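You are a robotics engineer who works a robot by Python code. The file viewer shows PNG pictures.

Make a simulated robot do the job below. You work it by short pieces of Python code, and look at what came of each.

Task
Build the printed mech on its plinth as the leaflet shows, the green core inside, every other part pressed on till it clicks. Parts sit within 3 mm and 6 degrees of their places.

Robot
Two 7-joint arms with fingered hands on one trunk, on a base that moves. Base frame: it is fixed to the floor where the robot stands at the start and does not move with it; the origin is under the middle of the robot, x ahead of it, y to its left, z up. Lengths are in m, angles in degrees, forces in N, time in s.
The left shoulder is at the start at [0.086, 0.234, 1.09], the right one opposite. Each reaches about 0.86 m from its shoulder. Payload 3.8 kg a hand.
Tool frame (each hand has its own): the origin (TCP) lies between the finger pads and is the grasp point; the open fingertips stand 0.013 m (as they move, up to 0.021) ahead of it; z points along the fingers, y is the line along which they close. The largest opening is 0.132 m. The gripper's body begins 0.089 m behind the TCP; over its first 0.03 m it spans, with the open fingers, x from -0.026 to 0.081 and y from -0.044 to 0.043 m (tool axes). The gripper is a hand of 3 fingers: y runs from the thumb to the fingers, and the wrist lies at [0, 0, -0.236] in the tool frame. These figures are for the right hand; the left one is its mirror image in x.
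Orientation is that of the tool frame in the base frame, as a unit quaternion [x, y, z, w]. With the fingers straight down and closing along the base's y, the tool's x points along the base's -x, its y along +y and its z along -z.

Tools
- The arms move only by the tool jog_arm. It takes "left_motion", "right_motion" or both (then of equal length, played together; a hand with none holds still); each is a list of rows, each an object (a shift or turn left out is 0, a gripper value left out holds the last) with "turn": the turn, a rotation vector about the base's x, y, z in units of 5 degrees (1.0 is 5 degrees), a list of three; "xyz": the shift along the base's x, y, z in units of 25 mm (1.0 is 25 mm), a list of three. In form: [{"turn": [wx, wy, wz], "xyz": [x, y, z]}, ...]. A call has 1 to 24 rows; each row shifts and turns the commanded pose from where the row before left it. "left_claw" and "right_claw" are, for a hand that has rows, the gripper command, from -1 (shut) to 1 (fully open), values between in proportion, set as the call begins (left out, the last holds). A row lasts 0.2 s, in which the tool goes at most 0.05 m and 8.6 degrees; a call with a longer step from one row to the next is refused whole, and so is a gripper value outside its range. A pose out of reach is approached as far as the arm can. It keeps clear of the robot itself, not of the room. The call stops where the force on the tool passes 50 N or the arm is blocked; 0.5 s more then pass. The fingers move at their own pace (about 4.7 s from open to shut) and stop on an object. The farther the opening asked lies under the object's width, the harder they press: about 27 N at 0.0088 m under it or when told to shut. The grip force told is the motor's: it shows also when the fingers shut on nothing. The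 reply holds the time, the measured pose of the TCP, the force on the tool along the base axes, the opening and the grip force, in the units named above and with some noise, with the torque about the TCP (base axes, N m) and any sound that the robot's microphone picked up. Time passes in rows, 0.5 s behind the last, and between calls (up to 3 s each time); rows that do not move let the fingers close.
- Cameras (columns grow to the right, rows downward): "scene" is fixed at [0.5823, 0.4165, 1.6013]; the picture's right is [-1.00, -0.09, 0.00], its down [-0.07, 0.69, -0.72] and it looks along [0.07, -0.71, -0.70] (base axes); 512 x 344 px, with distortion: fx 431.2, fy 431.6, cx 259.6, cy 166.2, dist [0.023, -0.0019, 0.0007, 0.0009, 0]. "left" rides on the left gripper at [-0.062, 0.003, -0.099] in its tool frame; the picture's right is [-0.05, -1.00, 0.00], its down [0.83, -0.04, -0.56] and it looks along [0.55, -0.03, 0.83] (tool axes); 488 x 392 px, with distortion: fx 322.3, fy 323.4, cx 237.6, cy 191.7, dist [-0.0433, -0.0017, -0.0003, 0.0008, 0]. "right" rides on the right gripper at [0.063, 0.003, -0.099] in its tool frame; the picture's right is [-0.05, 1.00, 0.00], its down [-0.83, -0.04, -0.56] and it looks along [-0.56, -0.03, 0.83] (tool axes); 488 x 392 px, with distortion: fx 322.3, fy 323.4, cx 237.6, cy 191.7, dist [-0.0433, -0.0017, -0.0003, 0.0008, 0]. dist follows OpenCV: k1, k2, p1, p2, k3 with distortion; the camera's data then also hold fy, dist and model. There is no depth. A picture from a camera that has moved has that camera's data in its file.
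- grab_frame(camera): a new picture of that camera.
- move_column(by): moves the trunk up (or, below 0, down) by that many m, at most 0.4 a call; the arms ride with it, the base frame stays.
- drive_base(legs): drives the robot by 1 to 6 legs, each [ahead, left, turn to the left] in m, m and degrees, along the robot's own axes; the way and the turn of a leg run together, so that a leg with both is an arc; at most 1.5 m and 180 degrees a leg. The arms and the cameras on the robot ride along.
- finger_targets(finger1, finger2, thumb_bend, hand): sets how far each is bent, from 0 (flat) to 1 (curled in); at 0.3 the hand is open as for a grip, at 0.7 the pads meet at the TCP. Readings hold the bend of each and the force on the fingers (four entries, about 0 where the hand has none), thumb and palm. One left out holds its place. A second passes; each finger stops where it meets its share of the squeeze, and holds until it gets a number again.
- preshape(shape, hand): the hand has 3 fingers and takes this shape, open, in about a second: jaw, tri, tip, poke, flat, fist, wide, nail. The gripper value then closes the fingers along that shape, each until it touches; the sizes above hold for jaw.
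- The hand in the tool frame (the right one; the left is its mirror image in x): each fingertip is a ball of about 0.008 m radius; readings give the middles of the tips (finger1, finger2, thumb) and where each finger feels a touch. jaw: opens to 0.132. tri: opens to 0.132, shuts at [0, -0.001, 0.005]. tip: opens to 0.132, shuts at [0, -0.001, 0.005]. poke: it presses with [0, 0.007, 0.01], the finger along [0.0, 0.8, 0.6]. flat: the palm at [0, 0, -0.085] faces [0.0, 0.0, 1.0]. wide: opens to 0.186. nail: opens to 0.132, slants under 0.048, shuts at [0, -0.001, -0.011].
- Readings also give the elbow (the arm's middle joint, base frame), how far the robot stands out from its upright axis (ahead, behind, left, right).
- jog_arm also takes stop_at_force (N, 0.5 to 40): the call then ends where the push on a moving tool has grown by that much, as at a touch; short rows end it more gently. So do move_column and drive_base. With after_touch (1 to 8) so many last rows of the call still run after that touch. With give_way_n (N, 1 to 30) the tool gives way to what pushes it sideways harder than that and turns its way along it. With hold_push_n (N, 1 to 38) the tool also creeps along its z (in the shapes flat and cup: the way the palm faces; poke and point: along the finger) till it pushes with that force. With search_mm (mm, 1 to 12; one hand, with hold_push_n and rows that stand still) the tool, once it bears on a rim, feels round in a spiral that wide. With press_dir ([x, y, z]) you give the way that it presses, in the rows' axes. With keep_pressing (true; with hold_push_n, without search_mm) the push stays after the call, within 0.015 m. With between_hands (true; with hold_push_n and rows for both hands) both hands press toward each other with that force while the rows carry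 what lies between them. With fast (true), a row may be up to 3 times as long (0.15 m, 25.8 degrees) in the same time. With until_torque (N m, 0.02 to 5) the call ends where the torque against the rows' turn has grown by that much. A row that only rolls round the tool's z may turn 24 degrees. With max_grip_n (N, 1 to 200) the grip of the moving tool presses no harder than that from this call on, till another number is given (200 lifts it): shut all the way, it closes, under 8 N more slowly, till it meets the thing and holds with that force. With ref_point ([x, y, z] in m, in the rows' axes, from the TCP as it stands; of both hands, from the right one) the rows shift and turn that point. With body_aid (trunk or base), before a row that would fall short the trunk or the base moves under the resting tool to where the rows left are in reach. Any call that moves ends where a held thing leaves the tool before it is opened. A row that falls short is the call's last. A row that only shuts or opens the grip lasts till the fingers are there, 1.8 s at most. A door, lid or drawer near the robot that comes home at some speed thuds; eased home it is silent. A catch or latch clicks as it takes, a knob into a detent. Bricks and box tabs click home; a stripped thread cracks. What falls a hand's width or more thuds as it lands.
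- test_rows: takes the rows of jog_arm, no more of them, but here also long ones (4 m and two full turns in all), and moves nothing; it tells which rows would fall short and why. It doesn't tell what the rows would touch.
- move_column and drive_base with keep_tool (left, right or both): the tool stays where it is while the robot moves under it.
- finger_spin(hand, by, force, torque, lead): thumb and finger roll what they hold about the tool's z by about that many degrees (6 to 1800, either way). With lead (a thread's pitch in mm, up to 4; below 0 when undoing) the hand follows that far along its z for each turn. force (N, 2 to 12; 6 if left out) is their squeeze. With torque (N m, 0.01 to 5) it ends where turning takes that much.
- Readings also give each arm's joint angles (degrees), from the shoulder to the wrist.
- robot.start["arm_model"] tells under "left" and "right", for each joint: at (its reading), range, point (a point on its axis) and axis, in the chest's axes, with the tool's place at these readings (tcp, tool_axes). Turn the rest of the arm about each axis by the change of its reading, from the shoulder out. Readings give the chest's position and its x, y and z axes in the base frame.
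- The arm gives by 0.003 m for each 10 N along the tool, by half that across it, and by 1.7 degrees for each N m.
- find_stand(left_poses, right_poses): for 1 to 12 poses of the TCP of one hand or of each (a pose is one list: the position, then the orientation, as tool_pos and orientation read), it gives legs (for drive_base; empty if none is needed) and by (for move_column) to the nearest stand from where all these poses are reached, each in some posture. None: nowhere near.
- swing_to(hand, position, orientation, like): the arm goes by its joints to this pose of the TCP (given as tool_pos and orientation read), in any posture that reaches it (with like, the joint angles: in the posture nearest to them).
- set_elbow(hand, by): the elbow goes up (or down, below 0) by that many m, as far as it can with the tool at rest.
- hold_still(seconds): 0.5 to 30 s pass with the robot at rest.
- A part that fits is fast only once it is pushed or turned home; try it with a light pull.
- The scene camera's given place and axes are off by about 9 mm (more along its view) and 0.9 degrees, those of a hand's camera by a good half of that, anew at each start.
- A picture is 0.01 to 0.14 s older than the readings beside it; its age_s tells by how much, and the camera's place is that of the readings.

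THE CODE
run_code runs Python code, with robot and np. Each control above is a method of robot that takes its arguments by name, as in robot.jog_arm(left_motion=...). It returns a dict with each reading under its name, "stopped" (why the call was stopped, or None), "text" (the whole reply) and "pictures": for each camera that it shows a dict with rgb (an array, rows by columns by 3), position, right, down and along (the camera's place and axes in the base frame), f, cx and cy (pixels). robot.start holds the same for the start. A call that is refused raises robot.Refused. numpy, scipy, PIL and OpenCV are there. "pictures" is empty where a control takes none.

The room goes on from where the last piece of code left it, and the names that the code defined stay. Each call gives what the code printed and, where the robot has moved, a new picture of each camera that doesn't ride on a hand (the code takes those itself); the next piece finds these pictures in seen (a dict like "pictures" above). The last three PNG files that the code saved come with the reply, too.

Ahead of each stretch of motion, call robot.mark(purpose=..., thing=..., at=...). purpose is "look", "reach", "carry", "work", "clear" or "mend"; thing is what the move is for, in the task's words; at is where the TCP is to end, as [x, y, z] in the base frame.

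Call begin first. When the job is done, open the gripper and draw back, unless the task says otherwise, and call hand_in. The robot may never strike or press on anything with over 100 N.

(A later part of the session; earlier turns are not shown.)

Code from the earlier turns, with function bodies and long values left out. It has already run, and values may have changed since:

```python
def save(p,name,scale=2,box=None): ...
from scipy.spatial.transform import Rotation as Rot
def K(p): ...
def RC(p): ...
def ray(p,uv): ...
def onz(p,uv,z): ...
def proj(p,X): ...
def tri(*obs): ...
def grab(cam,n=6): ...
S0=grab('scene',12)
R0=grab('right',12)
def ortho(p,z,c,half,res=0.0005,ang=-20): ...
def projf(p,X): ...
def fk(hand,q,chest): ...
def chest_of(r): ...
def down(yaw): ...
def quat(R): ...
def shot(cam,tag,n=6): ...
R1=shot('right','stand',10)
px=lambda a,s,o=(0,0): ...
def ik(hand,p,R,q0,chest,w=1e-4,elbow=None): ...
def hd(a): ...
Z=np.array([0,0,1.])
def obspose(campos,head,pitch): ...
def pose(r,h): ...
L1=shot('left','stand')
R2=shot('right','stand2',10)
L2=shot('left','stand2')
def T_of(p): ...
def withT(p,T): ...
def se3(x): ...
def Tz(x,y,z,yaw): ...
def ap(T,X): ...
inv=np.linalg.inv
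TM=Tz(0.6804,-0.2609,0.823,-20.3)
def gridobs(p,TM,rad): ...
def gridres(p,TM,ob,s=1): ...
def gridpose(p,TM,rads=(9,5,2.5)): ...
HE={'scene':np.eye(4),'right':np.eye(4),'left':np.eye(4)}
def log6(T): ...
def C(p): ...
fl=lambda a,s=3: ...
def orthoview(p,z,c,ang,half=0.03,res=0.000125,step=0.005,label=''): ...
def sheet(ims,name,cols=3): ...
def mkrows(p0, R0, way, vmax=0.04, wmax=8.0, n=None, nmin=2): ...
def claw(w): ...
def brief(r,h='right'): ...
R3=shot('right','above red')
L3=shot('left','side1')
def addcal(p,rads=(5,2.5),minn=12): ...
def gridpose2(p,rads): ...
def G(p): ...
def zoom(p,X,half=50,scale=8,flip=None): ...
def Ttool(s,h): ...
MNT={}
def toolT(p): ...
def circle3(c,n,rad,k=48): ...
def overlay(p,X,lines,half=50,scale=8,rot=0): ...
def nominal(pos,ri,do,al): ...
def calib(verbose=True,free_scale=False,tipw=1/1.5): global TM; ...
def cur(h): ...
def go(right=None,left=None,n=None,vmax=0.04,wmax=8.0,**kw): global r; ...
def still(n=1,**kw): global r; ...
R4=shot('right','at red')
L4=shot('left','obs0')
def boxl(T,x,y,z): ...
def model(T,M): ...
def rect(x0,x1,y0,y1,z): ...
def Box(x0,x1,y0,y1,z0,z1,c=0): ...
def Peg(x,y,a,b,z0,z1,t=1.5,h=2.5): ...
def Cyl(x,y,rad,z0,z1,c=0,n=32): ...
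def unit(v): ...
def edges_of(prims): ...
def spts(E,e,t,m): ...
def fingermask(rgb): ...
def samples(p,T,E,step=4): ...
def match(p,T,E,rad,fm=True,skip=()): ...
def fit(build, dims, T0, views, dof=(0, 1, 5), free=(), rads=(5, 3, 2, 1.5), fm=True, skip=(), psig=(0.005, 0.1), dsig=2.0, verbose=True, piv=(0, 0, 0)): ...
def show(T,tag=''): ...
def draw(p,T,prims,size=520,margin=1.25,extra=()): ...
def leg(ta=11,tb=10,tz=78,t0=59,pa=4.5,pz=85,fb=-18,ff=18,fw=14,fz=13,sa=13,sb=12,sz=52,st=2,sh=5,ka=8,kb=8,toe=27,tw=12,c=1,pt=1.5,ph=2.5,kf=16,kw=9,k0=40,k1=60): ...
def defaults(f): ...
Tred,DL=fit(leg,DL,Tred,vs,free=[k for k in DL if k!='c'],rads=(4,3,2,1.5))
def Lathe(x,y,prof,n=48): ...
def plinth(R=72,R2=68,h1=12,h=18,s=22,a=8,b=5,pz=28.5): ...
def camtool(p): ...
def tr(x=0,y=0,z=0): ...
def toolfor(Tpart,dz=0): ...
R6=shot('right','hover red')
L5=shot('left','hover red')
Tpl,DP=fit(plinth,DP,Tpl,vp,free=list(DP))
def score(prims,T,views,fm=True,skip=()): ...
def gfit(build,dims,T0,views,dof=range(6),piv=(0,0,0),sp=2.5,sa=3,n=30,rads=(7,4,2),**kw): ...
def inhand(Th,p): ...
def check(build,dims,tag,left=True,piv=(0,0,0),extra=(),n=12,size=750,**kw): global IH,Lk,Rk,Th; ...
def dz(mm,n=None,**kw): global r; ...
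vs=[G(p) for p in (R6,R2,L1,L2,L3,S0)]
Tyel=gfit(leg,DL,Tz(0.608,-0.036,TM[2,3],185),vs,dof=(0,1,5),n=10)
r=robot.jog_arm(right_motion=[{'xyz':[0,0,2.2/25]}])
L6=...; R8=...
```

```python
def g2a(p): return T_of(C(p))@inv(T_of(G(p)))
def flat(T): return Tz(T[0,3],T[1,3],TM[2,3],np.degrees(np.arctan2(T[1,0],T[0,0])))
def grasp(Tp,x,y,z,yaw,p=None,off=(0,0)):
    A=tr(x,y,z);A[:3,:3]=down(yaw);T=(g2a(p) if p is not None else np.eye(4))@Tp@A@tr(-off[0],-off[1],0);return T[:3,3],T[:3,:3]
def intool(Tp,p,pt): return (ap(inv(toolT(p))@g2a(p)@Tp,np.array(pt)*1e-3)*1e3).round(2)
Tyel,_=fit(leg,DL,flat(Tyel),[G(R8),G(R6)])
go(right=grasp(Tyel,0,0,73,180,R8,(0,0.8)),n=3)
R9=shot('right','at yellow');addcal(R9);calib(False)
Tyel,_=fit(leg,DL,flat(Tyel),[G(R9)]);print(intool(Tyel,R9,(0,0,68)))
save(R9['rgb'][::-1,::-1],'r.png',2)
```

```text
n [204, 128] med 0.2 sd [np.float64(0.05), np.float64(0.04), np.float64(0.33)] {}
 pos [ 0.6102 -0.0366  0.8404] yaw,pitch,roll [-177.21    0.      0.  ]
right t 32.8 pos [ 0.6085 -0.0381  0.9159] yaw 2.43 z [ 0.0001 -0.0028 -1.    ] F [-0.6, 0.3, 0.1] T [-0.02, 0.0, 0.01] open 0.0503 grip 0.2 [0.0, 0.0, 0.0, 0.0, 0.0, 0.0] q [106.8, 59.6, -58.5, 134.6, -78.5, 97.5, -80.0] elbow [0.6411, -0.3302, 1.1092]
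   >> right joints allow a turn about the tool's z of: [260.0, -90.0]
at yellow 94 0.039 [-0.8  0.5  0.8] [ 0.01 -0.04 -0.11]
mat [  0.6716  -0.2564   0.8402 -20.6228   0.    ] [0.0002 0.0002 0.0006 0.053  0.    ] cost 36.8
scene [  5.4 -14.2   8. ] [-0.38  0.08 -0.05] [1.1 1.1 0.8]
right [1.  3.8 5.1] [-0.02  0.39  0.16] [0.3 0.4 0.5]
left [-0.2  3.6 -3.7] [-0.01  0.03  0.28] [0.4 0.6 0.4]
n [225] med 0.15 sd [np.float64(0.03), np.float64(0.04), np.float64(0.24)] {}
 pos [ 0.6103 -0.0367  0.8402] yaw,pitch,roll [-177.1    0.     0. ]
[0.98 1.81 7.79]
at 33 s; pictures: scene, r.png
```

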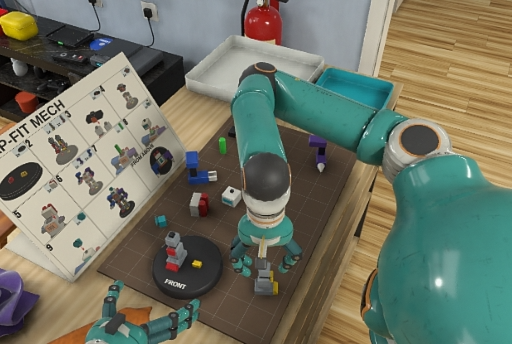

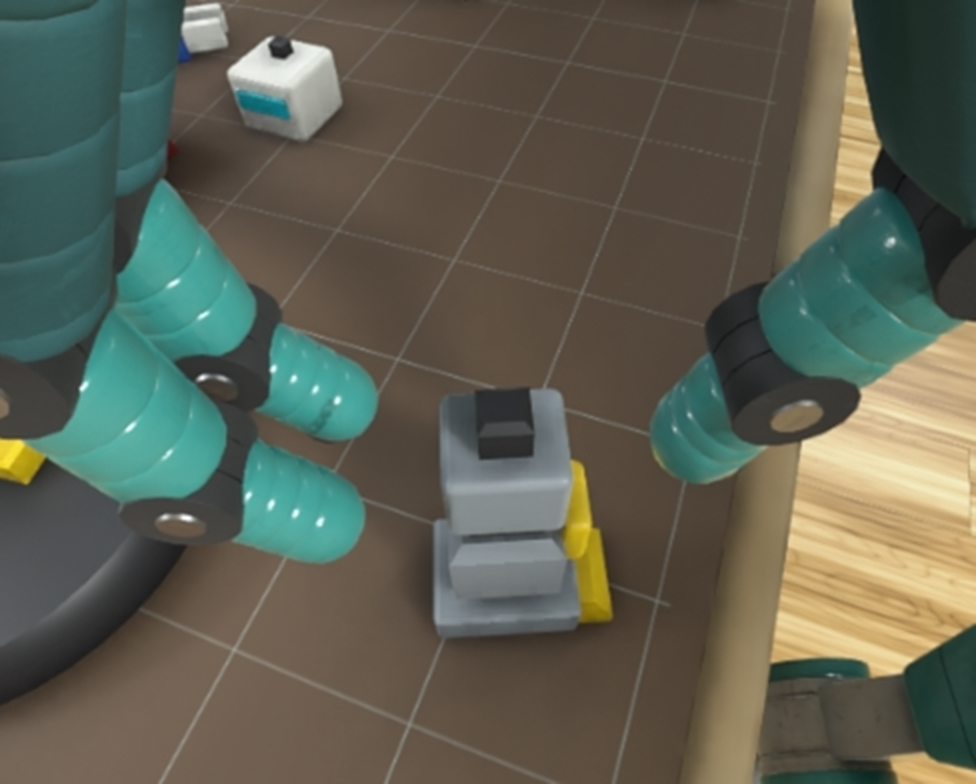

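```python
go(right=grasp(Tyel,0,0,73,180,R9,(-0.2,0.8)),n=2,right_claw=claw(0.03))
def chain(p,ref): p['Tbest']=ref['Tbest']@inv(T_of(C(ref)))@T_of(C(p))
R10=shot('right','at yellow2');addcal(R10);calib(False)
Tyel,_=fit(leg,DL,flat(Tyel),[G(R10)]);e=intool(Tyel,R10,(0,0,68));print(e)
if abs(e[0])<0.7:
    still(1,right_claw=claw(0.0135),max_grip_n=20)
    R11=shot('right','grip yellow');chain(R11,R10)
    Th=gfit(leg,DL,Tyel,[G(R11)],piv=(0,0,40),sp=1,sa=2,n=20);IH=inhand(Th,R11)
    sheet([draw(G(R10),Tyel,leg(**DL),700),draw(G(R11),Th,leg(**DL),700)],'z.png')
```

```text
right t 33.6 pos [ 0.6123 -0.0364  0.9111] yaw 3.0 z [-0.0098 -0.0045 -0.9999] F [0.3, 0.2, -0.2] T [0.02, 0.02, -0.02] open 0.0311 grip 0.0 [0.0, 0.0, 0.0, 0.1, 0.0, 0.0] q [106.3, 59.0, -59.0, 133.7, -79.1, 97.3, -81.1] elbow [0.6446, -0.3292, 1.104]
   >> right joints allow a turn about the tool's z of: [260.0, -90.0]
at yellow2 82 0.037 [ 0.3  0.2 -0.5] [-0.08 -0.02  0.04]
mat [  0.6716  -0.2564   0.8403 -20.6223   0.    ] [0.0002 0.0002 0.0006 0.0528 0.    ] cost 37.9
scene [  5.4 -14.3   8. ] [-0.38  0.08 -0.05] [1.1 1.1 0.8]
right [1.  3.8 5.1] [-0.04  0.4   0.16] [0.3 0.4 0.5]
left [-0.2  3.6 -3.8] [-0.01  0.03  0.28] [0.4 0.6 0.4]
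n [230] med 0.18 sd [np.float64(0.04), np.float64(0.03), np.float64(0.25)] {}
 pos [ 0.6103 -0.0368  0.8403] yaw,pitch,roll [-177.03    0.      0.  ]
[-1.31 -0.6   3.2 ]
at 34 s; pictures: scene
```

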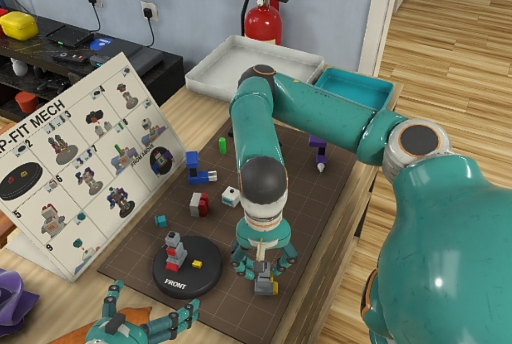

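```python
CMD={h:cur(h) for h in ('left','right')}
def jog(**a):
    global r
    r=robot.jog_arm(**a)
    for h in ('left','right'):
        if h+'_motion' in a:
            p,R=CMD[h]
            for w in a[h+'_motion']:
                p=p+0.025*np.array(w.get('xyz',[0,0,0]));R=Rot.from_rotvec(np.radians(5)*np.array(w.get('turn',[0,0,0]))).as_matrix()@R
            CMD[h]=(p,R);brief(r,h)
            c=cur(h);print('   meas-cmd mm',((c[0]-p)*1e3).round(1),np.degrees(Rot.from_matrix(c[1]@R.T).as_rotvec()).round(2))
            if r['stopped']: CMD[h]=c
def go(right=None,left=None,n=None,vmax=0.04,wmax=8.0,**kw):
    ways={h:(w if isinstance(w,list) else [w]) for h,w in dict(right=right,left=left).items() if w is not None}
    if n is None: n=max(len(mkrows(*CMD[h],w,vmax,wmax)) for h,w in ways.items())
    a={h+'_motion':mkrows(*CMD[h],w,vmax,wmax,n=n) for h,w in ways.items()}
    if kw.pop('test',False):
        t=robot.test_rows(**a)['text'];print(n,t);return t.startswith('every row')
    jog(**a,**kw)
def dz(mm,n=None,**kw):
    n=n or max(1,int(np.ceil(abs(mm))));jog(right_motion=[{'xyz':[0,0,mm/25/n]}]*n,**kw)
def still(n=1,**kw):
    jog(right_motion=[{'xyz':[0,0,0]}]*n,**kw);print(r['right_fingertips'])
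pg,Rg=grasp(Tyel,0,0,72,180,R10,(-0.1,0.4))
go(right=(pg,CMD['right'][1]),n=2,right_claw=claw(0.026))
R10=shot('right','at yellow3');addcal(R10);calib(False)
Tyel,_=fit(leg,DL,flat(Tyel),[G(R10)]);e=intool(Tyel,R10,(0,0,68));print(e)
if abs(e[0])<0.8:
    still(1,right_claw=claw(0.0135),max_grip_n=20)
    R11=shot('right','grip yellow');chain(R11,R10)
    Th=gfit(leg,DL,Tyel,[G(R11)],piv=(0,0,40),sp=1,sa=2,n=20);IH=inhand(Th,R11)
    sheet([draw(G(R10),Tyel,leg(**DL),700),draw(G(R11),Th,leg(**DL),700)],'z.png')
```

```text
right t 34.5 pos [ 0.611  -0.0372  0.9117] yaw 3.0 z [-0.0098 -0.0045 -0.9999] F [-0.3, 0.5, 0.1] T [0.02, 0.02, 0.02] open 0.0268 grip 0.1 [0.0, 0.0, 0.0, 0.0, 0.0, 0.0] q [106.3, 59.2, -58.8, 133.8, -78.9, 97.4, -81.2] elbow [0.6435, -0.3338, 1.1053]
   >> right joints allow a turn about the tool's z of: [260.0, -90.0]
   meas-cmd mm [0.7 0.7 1. ] [-0.01  0.06  0.04]
at yellow3 81 0.033 [ 0.2 -0.5 -1.4] [-0.05 -0.07  0.02]
mat [  0.6716  -0.2563   0.8404 -20.6156   0.    ] [0.0002 0.0002 0.0006 0.0527 0.    ] cost 42.1
scene [  5.5 -14.3   7.9] [-0.38  0.08 -0.06] [1.1 1.1 0.8]
right [1.1 3.8 5.1] [-0.04  0.41  0.15] [0.3 0.4 0.5]
left [-0.3  3.7 -3.8] [-0.01  0.04  0.28] [0.4 0.6 0.4]
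n [223] med 0.21 sd [np.float64(0.04), np.float64(0.04), np.float64(0.27)] {}
 pos [ 0.6102 -0.0368  0.8404] yaw,pitch,roll [-177.07    0.      0.  ]
[-0.21 -0.38  4.11]
right t 35.6 pos [ 0.6111 -0.0372  0.9117] yaw 3.0 z [-0.0098 -0.0045 -0.9999] F [-1.1, 0.1, -0.7] T [0.0, 0.0, 0.0] open 0.0199 grip 19.3 [7.7, 8.4, 0.1, 0.1, 16.3, 0.1] q [106.3, 59.2, -58.8, 133.8, -78.9, 97.4, -81.2] elbow [0.6435, -0.3338, 1.1053]
   >> left_mean force: [0.02, 0.1, 0.26]
   >> right_mean force: [-0.01, -0.07, -0.12]
   >> right_touch: [[0.0096, 0.0125, 0.0039], [-0.0112, 0.0115, 0.004], [-0.0001, -0.0102, 0.0027]]
   >> right joints allow a turn about the tool's z of: [260.0, -90.0]
   meas-cmd mm [0.9 0.6 1. ] [-0.01  0.06  0.02]
[[0.0121, 0.0173, 0.005], [-0.0124, 0.0167, 0.0052], [0.0, -0.0163, 0.004]]
scores [149, 149, 149, 149, 149, 149, 149, 149, 149, 111, 101, 95]
n [198] med 0.18 sd [np.float64(0.05), np.float64(0.14), np.float64(0.34), np.float64(0.13), np.float64(0.07), np.float64(0.31)] {}
 pos [ 0.6089 -0.0363  0.8416] yaw,pitch,roll [-178.73   -2.61   -0.51]
at 36 s; pictures: scene, z.png
```

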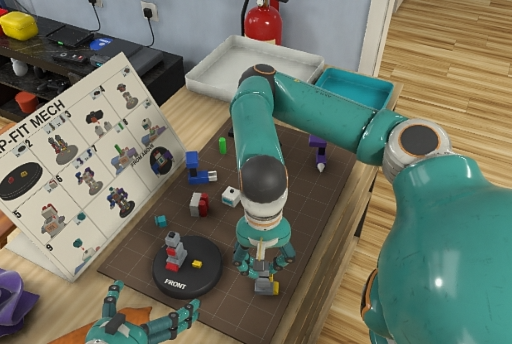

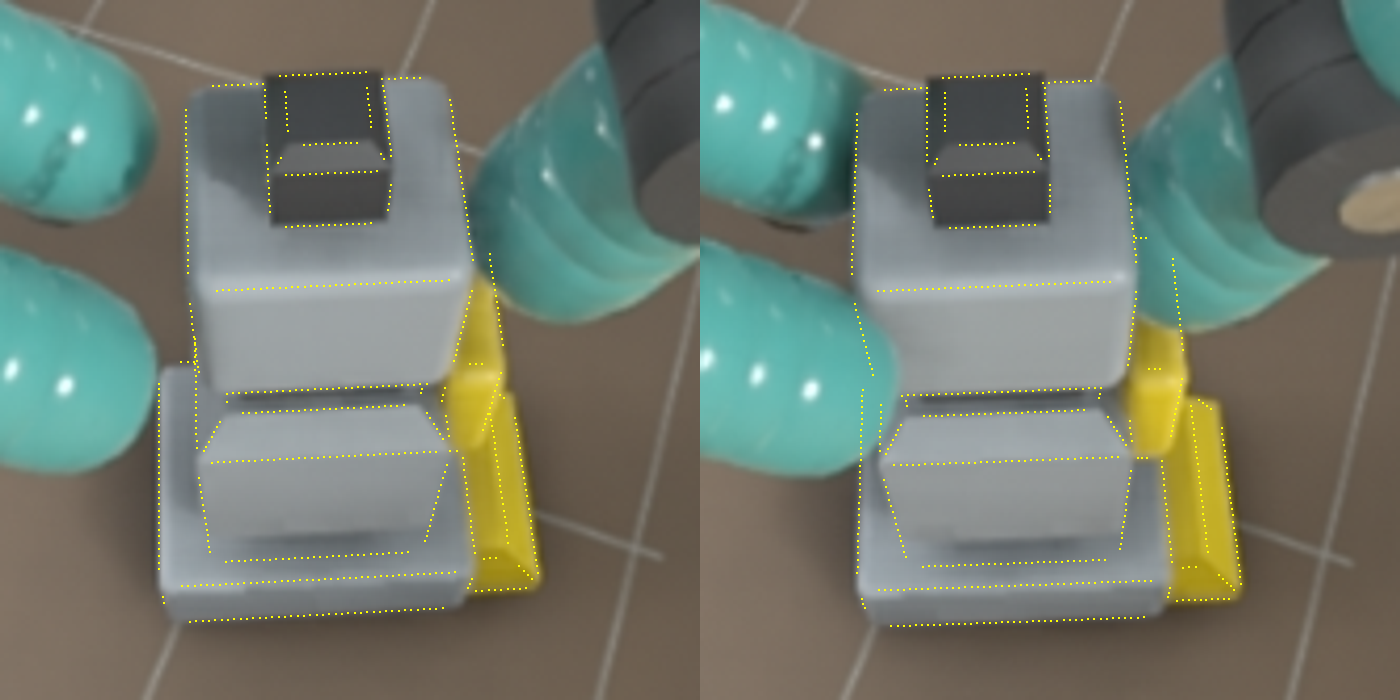

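```python
def moved(prims,x=0,y=0,z=0): return [(V+np.array([x,y,z]),c) for V,c in prims]
chain(L6,L5)
def asm1(h=17.5): return plinth(**DP)+moved(leg(**DL),0,-22,h)
print('before');Tp0,_=fit(plinth,DP,flat(Tpl),[G(p) for p in (S0,R0,R2,L3,L4,L5,R6)])
S3=shot('scene','red done');S3['Tbest']=S0['Tbest']
print('now');Tpl,d=fit(asm1,dict(h=17.5),flat(Tpl),[G(L6),G(R8),G(S3)],free=['h'])
goal=Tpl@tr(0,22,DP['h'])
p0,Rc=CMD['right'];pe,Re=toolfor(goal,13)
robot.mark(purpose='carry',thing='yellow leg',at=toolfor(goal)[0].tolist())
way=[(p0+0.035*Z,Rc),(p0+[0.03,-0.005,0.06],down(320)),(pe+[-0.012,0,0.025],Re),(pe,Re)]
if go(right=way,test=True):
    go(right=way,vmax=0.03)
    check(leg,DL,'yellow over peg',piv=(0,0,40),extra=[(Tpl,plinth(**DP)[1:])],n=25)
```

```text
before
n [125, 117, 125, 142, 91, 184, 185] med 0.18 sd [np.float64(0.05), np.float64(0.05), np.float64(0.35)] {}
 pos [ 0.7683 -0.0693  0.8404] yaw,pitch,roll [76.84  0.    0.  ]
now
n [284, 134, 185] med 0.24 sd [np.float64(0.08), np.float64(0.06), np.float64(0.3)] {'h': 18.6}
 pos [ 0.7683 -0.0701  0.8404] yaw,pitch,roll [76.72  0.    0.  ]
16 every row is in reach
right fingertips at the last pose, as now bent (base frame): [[0.757, -0.084, 0.938], [0.734, -0.079, 0.938], [0.752, -0.049, 0.939]]
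right t 39.5 pos [ 0.7483 -0.0659  0.9423] yaw 258.53 z [-0.0116 -0.035  -0.9993] F [0.8, -0.1, -0.7] T [-0.02, 0.02, -0.02] open 0.0199 grip 19.4 [8.3, 8.5, 0.0, 0.1, 17.0, 0.0] q [114.6, 62.1, -68.5, 106.5, -78.8, 97.8, -5.0] elbow [0.638, -0.3325, 1.1431]
   >> right_touch: [[0.009, 0.0117, 0.004], [-0.0109, 0.011, 0.0039], [0.0009, -0.0102, 0.0029]]
   >> right joints allow a turn about the tool's z of: [180.0, -160.0]
   meas-cmd mm [-1.8  0.4 -0.5] [-0.06 -0.41  0.11]
scores [177, 177, 177, 177, 177, 177, 177, 177, 177, 177, 177, 147]
n [194, 75] med 0.2 sd [np.float64(0.05), np.float64(0.06), np.float64(0.13), np.float64(0.09), np.float64(0.07), np.float64(0.27)] {}
 pos [ 0.7468 -0.0644  0.8712] yaw,pitch,roll [76.51  0.11 -0.26]
REL GOAL pos [0.0007 0.0003 0.0129] yaw,pitch,roll [-0.21  0.11 -0.26]
at 39 s; pictures: scene, z.png
```

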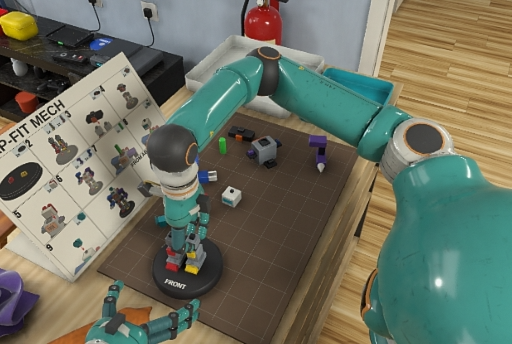

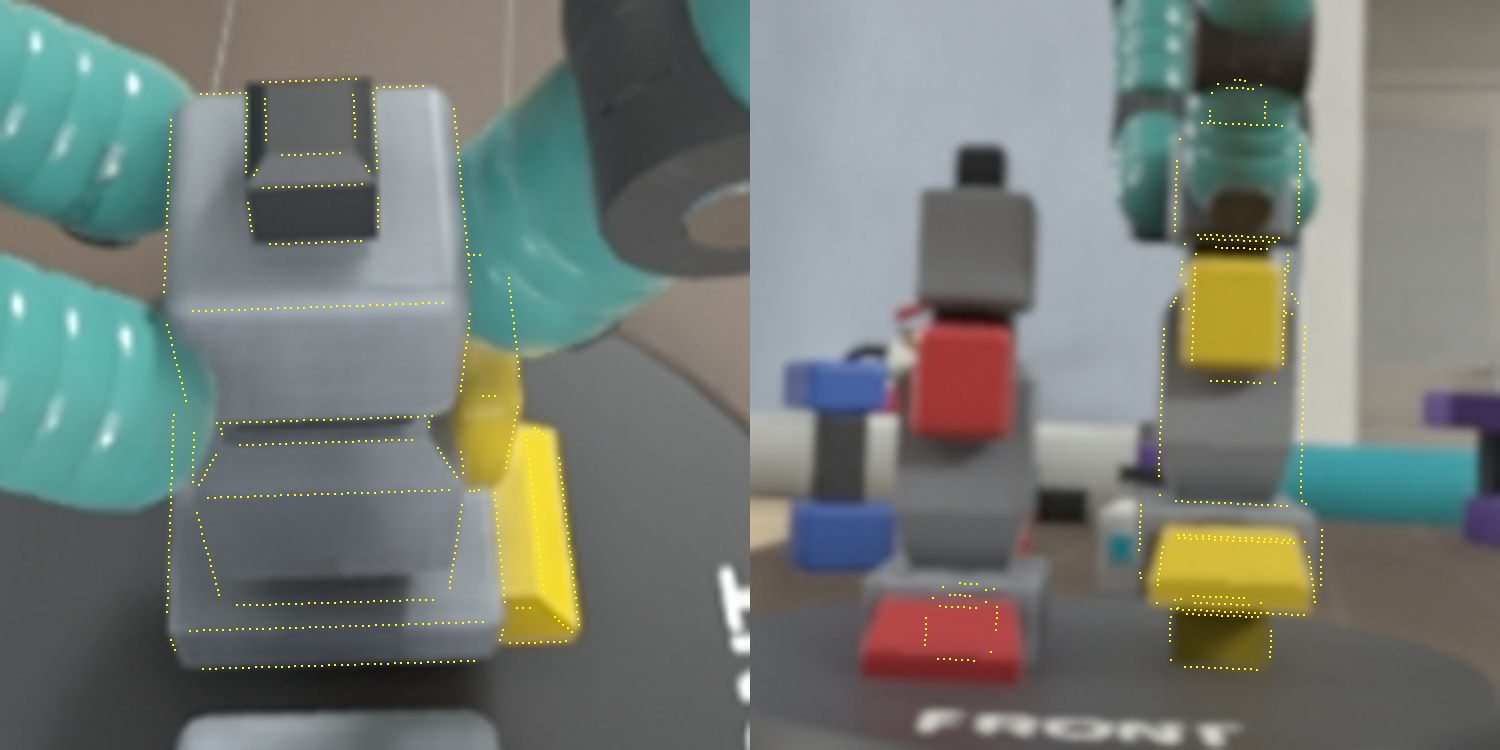

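```python
def comp(pr,k=0.5):
    # compensate part of the present tracking error
    c=cur('right');p,R=CMD['right'];dR=Rot.from_matrix(c[1]@R.T).as_rotvec()
    return pr[0]-k*(c[0]-p)*[1,1,0],Rot.from_rotvec(-k*dR).as_matrix()@pr[1]
def height():
    p,R=cur('right');T=np.eye(4);T[:3,:3]=R;T[:3,3]=p;return (inv(goal)@T@IH)[2,3]*1e3
robot.mark(purpose='work',thing='yellow leg',at=toolfor(goal)[0].tolist())
go(right=[comp(toolfor(goal,11)),comp(toolfor(goal,-1))],n=8,stop_at_force=5)
print('height',height())
if height()<4: dz(-5,stop_at_force=16)
check(leg,DL,'yellow pressed',piv=(0,0,40),extra=[(Tpl,plinth(**DP)[1:])])
```

```text
right t 41.4 pos [ 0.7484 -0.0659  0.9299] yaw 258.53 z [-0.0114 -0.033  -0.9994] F [0.0, 0.0, 3.2] T [0.04, 0.04, 0.01] open 0.02 grip 19.0 [8.1, 9.1, 0.0, 0.0, 17.8, 0.1] q [113.4, 62.0, -68.9, 106.8, -80.0, 96.7, -5.2] elbow [0.6438, -0.3338, 1.138]
   >> right_touch: [[0.009, 0.012, 0.0041], [-0.0115, 0.0109, 0.0036], [-0.0001, -0.0097, 0.0032]]
   >> right joints allow a turn about the tool's z of: [180.0, -160.0]
   meas-cmd mm [ 1.1 -0.5  1.1] [-0.19 -0.51 -0.05]
height 0.127195451075382
right t 42.8 pos [ 0.7475 -0.0662  0.9277] yaw 258.64 z [-0.0113 -0.033  -0.9994] F [-1.6, -1.8, 13.3] T [0.03, 0.01, 0.0] open 0.0201 grip 19.9 [9.1, 10.7, 0.0, 0.1, 18.4, 0.1] q [113.1, 61.8, -68.9, 106.7, -80.2, 96.6, -5.2] elbow [0.6388, -0.3339, 1.1353]
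   >> right_touch: [[0.009, 0.012, 0.004], [-0.0104, 0.0108, 0.004], [-0.0006, -0.0102, 0.0023]]
   >> right joints allow a turn about the tool's z of: [180.0, -160.0]
   >> heard: snap
   meas-cmd mm [0.6 0.9 4.3] [-0.13 -0.28 -0.04]
scores [159, 153, 153, 153, 153, 153, 128, 128, 125, 103, 86, 86]
n [193, 63] med 0.19 sd [np.float64(0.05), np.float64(0.09), np.float64(0.21), np.float64(0.1), np.float64(0.07), np.float64(0.28)] {}
 pos [ 0.7479 -0.0643  0.8571] yaw,pitch,roll [76.5  -0.    0.03]
REL GOAL pos [ 0.001  -0.0008 -0.0013] yaw,pitch,roll [-0.22 -0.    0.03]
at 43 s; pictures: scene, z.png
```

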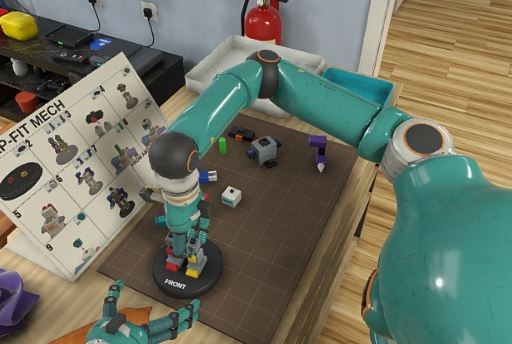

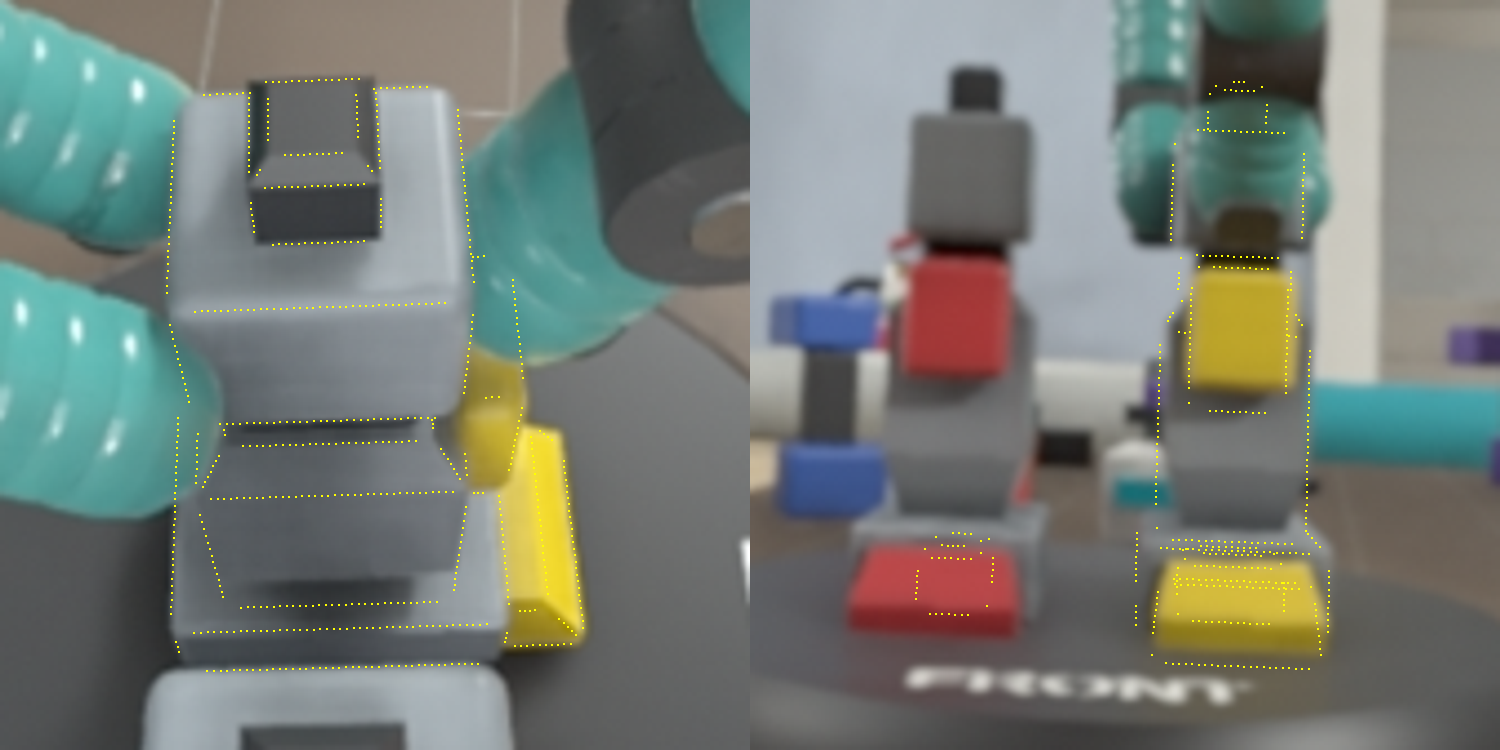

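```python
def pull(mm=1.8):
    d=(cur('right')[0][2]-CMD['right'][0][2])*1e3;dz(d+mm,n=3)
pull()
zm=TM[2,3]
def T3(*o):
    X,e=tri(*[(G(p),uv) for p,uv in o]);print(X,'h',round((X[2]-TM[2,3])*1e3,1),[list(a) for a in np.array(e).tolist()]);return X
f2=lambda a:fl(a,2)
hp=T3((R3,f2((607,355))),(R4,f2((636,197))),(R2,fl((1240,715))))
for a,b in [((622,315),(657,161)),((668,343),(716,195)),((583,432),(607,291)),((536,400),(541,258))]: T3((R3,f2(a)),(R4,f2(b)))
tp=T3((R3,f2((366,371))),(R4,f2((300,182))),(R2,fl((1127,839))))
for a,b in [((319,336),(239,155)),((408,324),(362,139))]: T3((R3,f2(a)),(R4,f2(b)))
bp=T3((R3,f2((385,477))),(R4,f2((322,325))),(R2,fl((1186,929))))
pp=T3((R1,fl((659,549))),(R2,fl((1041,783))))
kp=T3((R1,fl((696,657))),(R2,fl((1043,919))))
sheet([orthoview(G(R2),z,X,a,half=0.06,res=0.06/250) for z,X,a in ((zm+0.015,hp,80),(tp[2]-0.003,tp,-50),(bp[2]-0.008,tp,-50))]+[orthoview(G(R3),z,X,a,half=0.06,res=0.06/250) for z,X,a in ((zm+0.015,hp,80),(tp[2]-0.003,tp,-50))]+[orthoview(G(R1),zm+0.004,tp,-50,half=0.06,res=0.06/250)],'o.png')
```

```text
right t 43.7 pos [ 0.7478 -0.0652  0.9292] yaw 258.64 z [-0.0155 -0.0346 -0.9993] F [-3.3, -0.9, 0.2] T [-0.01, -0.01, 0.0] open 0.0198 grip 19.7 [7.9, 9.3, 0.0, 0.1, 16.7, 0.1] q [113.3, 61.7, -68.8, 106.4, -79.8, 96.9, -5.3] elbow [0.641, -0.3305, 1.1345]
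   >> right_touch: [[0.009, 0.012, 0.0037], [-0.0102, 0.011, 0.0038], [0.0005, -0.01, 0.0034]]
   >> right joints allow a turn about the tool's z of: [180.0, -160.0]
   meas-cmd mm [ 0.1 -1.2  0.5] [-0.25 -0.02  0.04]
[ 0.711  -0.4886  0.8682] h 27.8 [[0.2, 0.2], [-0.3, -0.1], [0.0, -0.1]]
[ 0.7424 -0.4872  0.8613] h 20.9 [[-0.7, -0.1], [0.9, 0.2]]
[ 0.7384 -0.5119  0.8569] h 16.5 [[-0.2, -0.1], [0.3, 0.1]]
[ 0.6721 -0.4922  0.8624] h 22.0 [[-0.0, -0.0], [0.0, 0.0]]
[ 0.6825 -0.4664  0.8568] h 16.4 [[0.1, 0.0], [-0.1, -0.0]]
[ 0.6425 -0.4101  0.8979] h 57.5 [[-0.1, 0.3], [0.1, -0.3], [-0.0, -0.1]]
[ 0.6535 -0.3787  0.8907] h 50.3 [[0.4, -0.2], [-0.6, 0.2]]
[ 0.6734 -0.4102  0.8919] h 51.5 [[0.5, -0.1], [-0.7, 0.1]]
[ 0.612  -0.4326  0.8813] h 41.0 [[0.6, 0.4], [0.2, -1.5], [-0.2, 0.6]]
[ 0.6741 -0.3855  0.8818] h 41.5 [[0.2, -0.2], [-0.3, 0.2]]
[ 0.6252 -0.3858  0.8524] h 12.0 [[0.5, -0.7], [-0.8, 0.6]]
at 44 s; pictures: scene, o.png
```

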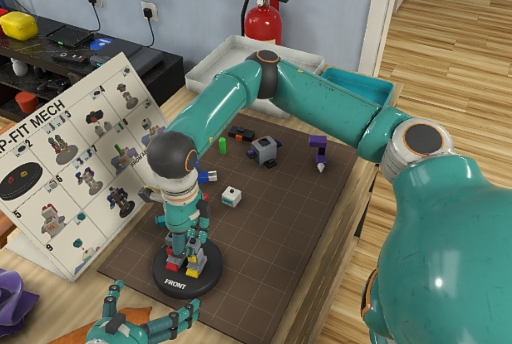

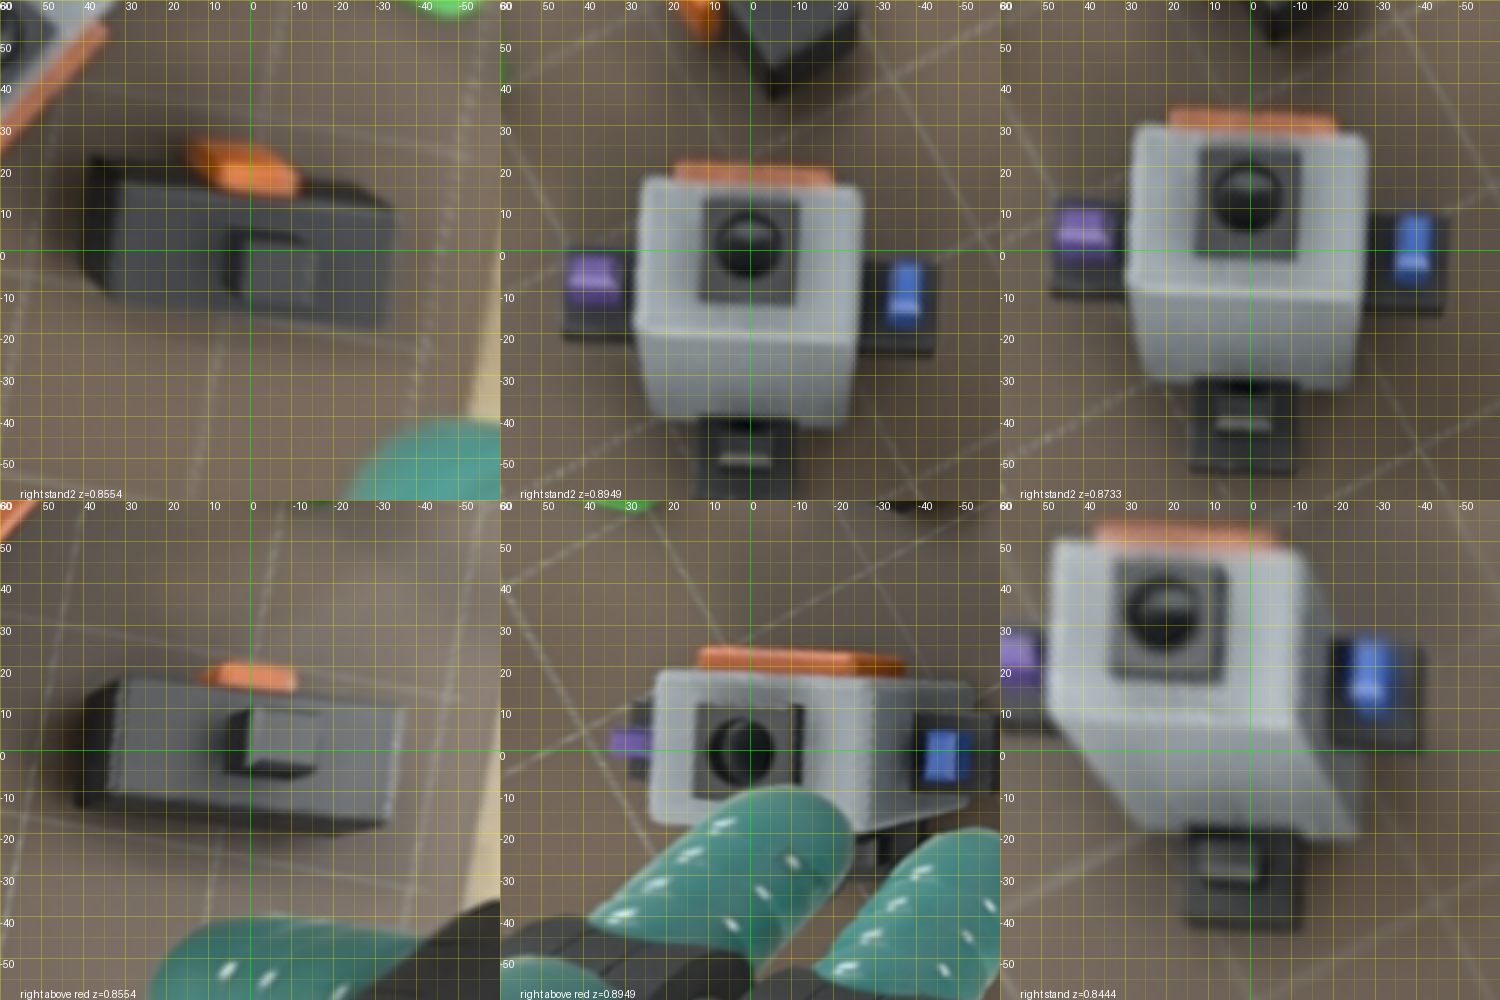

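```python
dz(2,n=1)
def hip(a=14,b=34,h=16,pa=8,pb=8,pz=26,bf=20,bw=9,b0=2,b1=15): return [Box(-a,a,-b,b,0,h,1),Peg(0,0,pa,pb,h,pz,1.4,1.7),Box(a,bf,-bw,bw,b0,b1,1)]
def torso(a=19,b=27,h=53,na=12,nz=57,hr=8,cf=24,cw=19,c0=22,c1=48,sa=11,so=46,s0=26,s1=32,py=37,pl=6.5,ps=4.5,pz=41,kb=43,kw=14,kz=4,kx=31,ka=4.5,kl=7,kp=13):
    return [Box(-a,a,-b,b,0,h,1.3),Box(-na,na,-na,na,h,nz,0.3),Cyl(0,0,hr,nz,nz+0.01),Box(a,cf,-cw,cw,c0,c1,1),Box(-sa,sa,-so,-b,s0,s1,.7),Box(-sa,sa,b,so,s0,s1,.7),Peg(0,-py,pl,ps,s1,pz,1.4,1.7),Peg(0,py,ps,pl,s1,pz,1.4,1.7),Box(-kb,-a,-kw,kw,0,kz,.7),Peg(-kx,0,ka,kl,kz,kp,1.4,1.7)]
vs=[G(p) for p in (R4,R3,R2,R1,S0,R0)]
DH=defaults(hip);DT=defaults(torso)
Thip,DH=fit(hip,DH,Tz(0.711,-0.4886,zm,74),vs,free=list(DH));Thip,DH=fit(hip,DH,Thip,vs,free=list(DH))
Ttor,DT=fit(torso,DT,Tz(0.6425,-0.4101,zm,-52),vs+[G(R8)],free=list(DT));Ttor,DT=fit(torso,DT,Ttor,vs+[G(R8)],free=list(DT))
sheet([draw(p,Thip,hip(**DH),480) for p in vs[:3]]+[draw(p,Ttor,torso(**DT),480) for p in vs],'z.png')
```

```text
right t 43.9 pos [ 0.7478 -0.0652  0.9294] yaw 258.65 z [-0.0175 -0.0344 -0.9993] F [-2.2, 0.0, -2.1] T [0.07, 0.0, -0.01] open 0.0201 grip 20.1 [7.7, 8.8, 0.1, 0.1, 16.5, 0.0] q [113.2, 61.7, -68.8, 106.5, -79.8, 96.9, -5.4] elbow [0.641, -0.3305, 1.1345]
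   >> right_touch: [[0.0088, 0.0119, 0.0044], [-0.0114, 0.0107, 0.0036], [-0.0003, -0.0109, 0.0031]]
   >> right joints allow a turn about the tool's z of: [180.0, -160.0]
   meas-cmd mm [ 0.1 -1.3 -1.4] [-0.24 -0.    0.06]
n [128, 100, 73, 45, 41, 38] med 0.19 sd [np.float64(0.1), np.float64(0.21), np.float64(0.3)] {'a': 14.7, 'b': 33.4, 'h': 17.4, 'pa': 6.8, 'pb': 7.3, 'pz': 27.5, 'bf': 20.7, 'bw': 9.0, 'b0': 1.2, 'b1': 16.3}
 pos [ 0.7103 -0.4888  0.8404] yaw,pitch,roll [73.7  0.   0. ]
n [128, 100, 72, 45, 41, 38] med 0.19 sd [np.float64(0.1), np.float64(0.21), np.float64(0.3)] {'a': 14.7, 'b': 33.4, 'h': 17.4, 'pa': 6.8, 'pb': 7.3, 'pz': 27.5, 'bf': 20.7, 'bw': 9.0, 'b0': 1.1, 'b1': 16.4}
 pos [ 0.7103 -0.4888  0.8404] yaw,pitch,roll [73.69  0.    0.  ]
n [245, 227, 219, 203, 141, 169, 55] med 0.21 sd [np.float64(0.04), np.float64(0.08), np.float64(0.12)] {'a': 18.9, 'b': 26.8, 'h': 51.9, 'na': 11.5, 'nz': 57.0, 'hr': 8.1, 'cf': 24.9, 'cw': 19.2, 'c0': 24.0, 'c1': 48.2, 'sa': 10.8, 'so': 47.9, 's0': 25.9, 's1': 33.6, 'py': 38.9, 'pl': 6.2, 'ps': 3.6, 'pz': 43.1, 'kb': 42.0, 'kw': 13.9, 'kz': 6.9, 'kx': 30.8, 'ka': 4.3, 'kl': 7.1, 'kp': 15.9}
 pos [ 0.6426 -0.4098  0.8404] yaw,pitch,roll [-52.67   0.     0.  ]
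n [242, 227, 219, 205, 141, 169, 55] med 0.19 sd [np.float64(0.04), np.float64(0.08), np.float64(0.12)] {'a': 19.0, 'b': 27.0, 'h': 51.6, 'na': 11.5, 'nz': 57.0, 'hr': 8.1, 'cf': 24.9, 'cw': 19.3, 'c0': 24.0, 'c1': 48.2, 'sa': 10.8, 'so': 47.9, 's0': 25.9, 's1': 33.6, 'py': 38.9, 'pl': 6.1, 'ps': 3.6, 'pz': 43.1, 'kb': 42.0, 'kw': 13.9, 'kz': 6.9, 'kx': 30.8, 'ka': 4.3, 'kl': 7.1, 'kp': 15.9}
 pos [ 0.6426 -0.4098  0.8404] yaw,pitch,roll [-52.66   0.     0.  ]
at 44 s; pictures: scene, z.png
```

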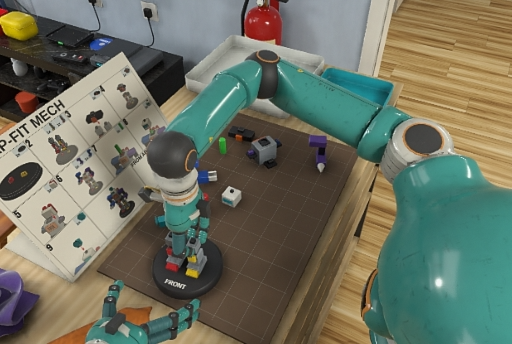

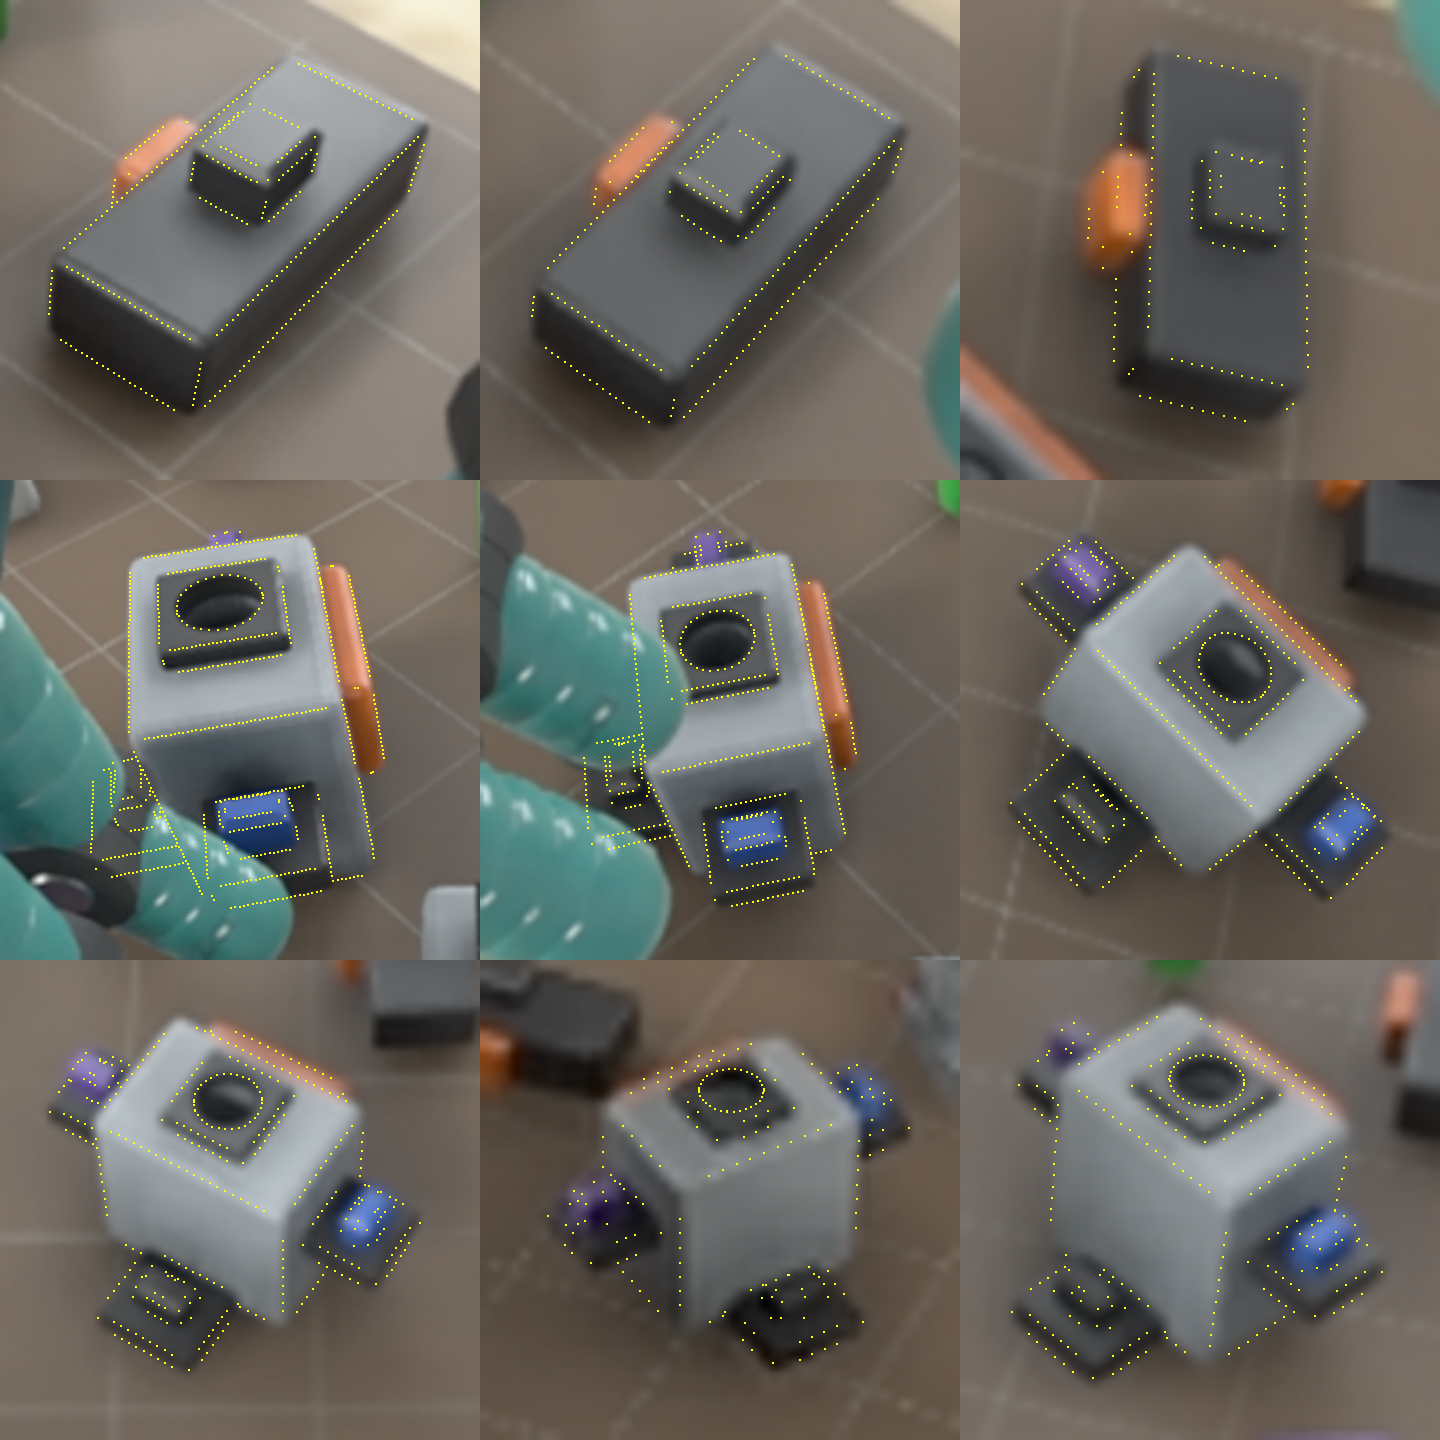

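```python
p0,Rc=CMD['right']
robot.mark(purpose='clear',thing='yellow leg',at=(p0+0.045*Z).tolist())
still(1,right_claw=claw(0.05))
pg,Rg=grasp(Thip,3,0,16,180)
robot.mark(purpose='reach',thing='hip',at=pg.tolist())
way=[(p0+0.045*Z,Rc),(p0+[-0.005,-0.04,0.055],Rg),(pg+[0.005,0.05,0.10],Rg),(pg+0.07*Z,Rg),(pg+0.03*Z,Rg)]
if go(right=way,test=True):
    go(right=way)
    R12=shot('right','above hip');L7=shot('left','legs done');chain(L7,L5);addcal(R12);calib(False)
    Thip,DH=fit(hip,DH,flat(Thip),[G(p) for p in (R12,R4,R3,R2)],free=list(DH))
    Thip,_=fit(hip,DH,Thip,[G(R12)]);print(intool(Thip,R12,(3,0,16)))
    save(R12['rgb'][::-1,::-1],'r.png',2);sheet([draw(G(R12),Thip,hip(**DH),600)],'z.png')
```

```text
right t 45.3 pos [ 0.7502 -0.064   0.9314] yaw 258.64 z [-0.0155 -0.0346 -0.9993] F [0.0, -0.2, -0.9] T [-0.02, -0.04, 0.01] open 0.0505 grip 0.0 [0.1, 0.0, 0.0, 0.1, 0.0, 0.0] q [113.5, 61.6, -68.7, 106.3, -79.7, 97.1, -5.3] elbow [0.6421, -0.3335, 1.1368]
   >> left_mean force: [0.2, 0.07, 0.07]
   >> right_mean force: [-1.14, -0.03, -0.38]
   >> right joints allow a turn about the tool's z of: [180.0, -160.0]
   meas-cmd mm [ 1.8  1.  -0.8] [-0.28 -0.13 -0.1 ]
[[0.0116, 0.0321, 0.0049], [-0.0117, 0.0322, 0.0054], [-0.0006, -0.0335, 0.0042]]
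14 every row is in reach
right fingertips at the last pose, as now bent (base frame): [[0.715, -0.521, 0.88], [0.692, -0.514, 0.88], [0.722, -0.454, 0.881]]
right t 48.6 pos [ 0.711  -0.4881  0.8869] yaw 253.9 z [ 0.0037 -0.0025 -1.    ] F [-1.1, 0.3, 0.1] T [0.03, -0.04, -0.02] open 0.0503 grip 0.1 [0.0, 0.1, 0.0, 0.0, 0.0, 0.1] q [87.1, 112.0, -72.2, 93.1, -72.6, 78.4, -68.7] elbow [0.4179, -0.4868, 1.1731]
   >> right joints allow a turn about the tool's z of: [240.0, -100.0]
   meas-cmd mm [-1.2 -0.3 -0.2] [-0.3  -0.13  0.34]
above hip 40 0.058 [0.7 0.2 0.6] [ 0.05 -0.11  0.02]
mat [  0.6714  -0.2563   0.8404 -20.6403   0.    ] [0.0002 0.0002 0.0006 0.0453 0.    ] cost 44.5
scene [  5.4 -14.2   7.9] [-0.38  0.1  -0.04] [1.1 1.1 0.8]
right [1.1 3.7 5.1] [-0.03  0.39  0.17] [0.2 0.3 0.5]
left [-0.2  3.7 -3.8] [-0.01  0.02  0.29] [0.4 0.6 0.4]
n [188, 131, 99, 74] med 0.22 sd [np.float64(0.05), np.float64(0.07), np.float64(0.17)] {'a': 14.7, 'b': 33.9, 'h': 18.1, 'pa': 7.0, 'pb': 7.8, 'pz': 27.7, 'bf': 21.1, 'bw': 9.0, 'b0': 0.5, 'b1': 15.8}
 pos [ 0.7105 -0.489   0.8404] yaw,pitch,roll [74.31  0.    0.  ]
n [190] med 0.28 sd [np.float64(0.05), np.float64(0.07), np.float64(0.18)] {}
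 pos [ 0.7106 -0.489   0.8404] yaw,pitch,roll [74.49  0.    0.  ]
[ 0.77 -0.2  30.24]
at 49 s; pictures: scene, r.png, z.png
```

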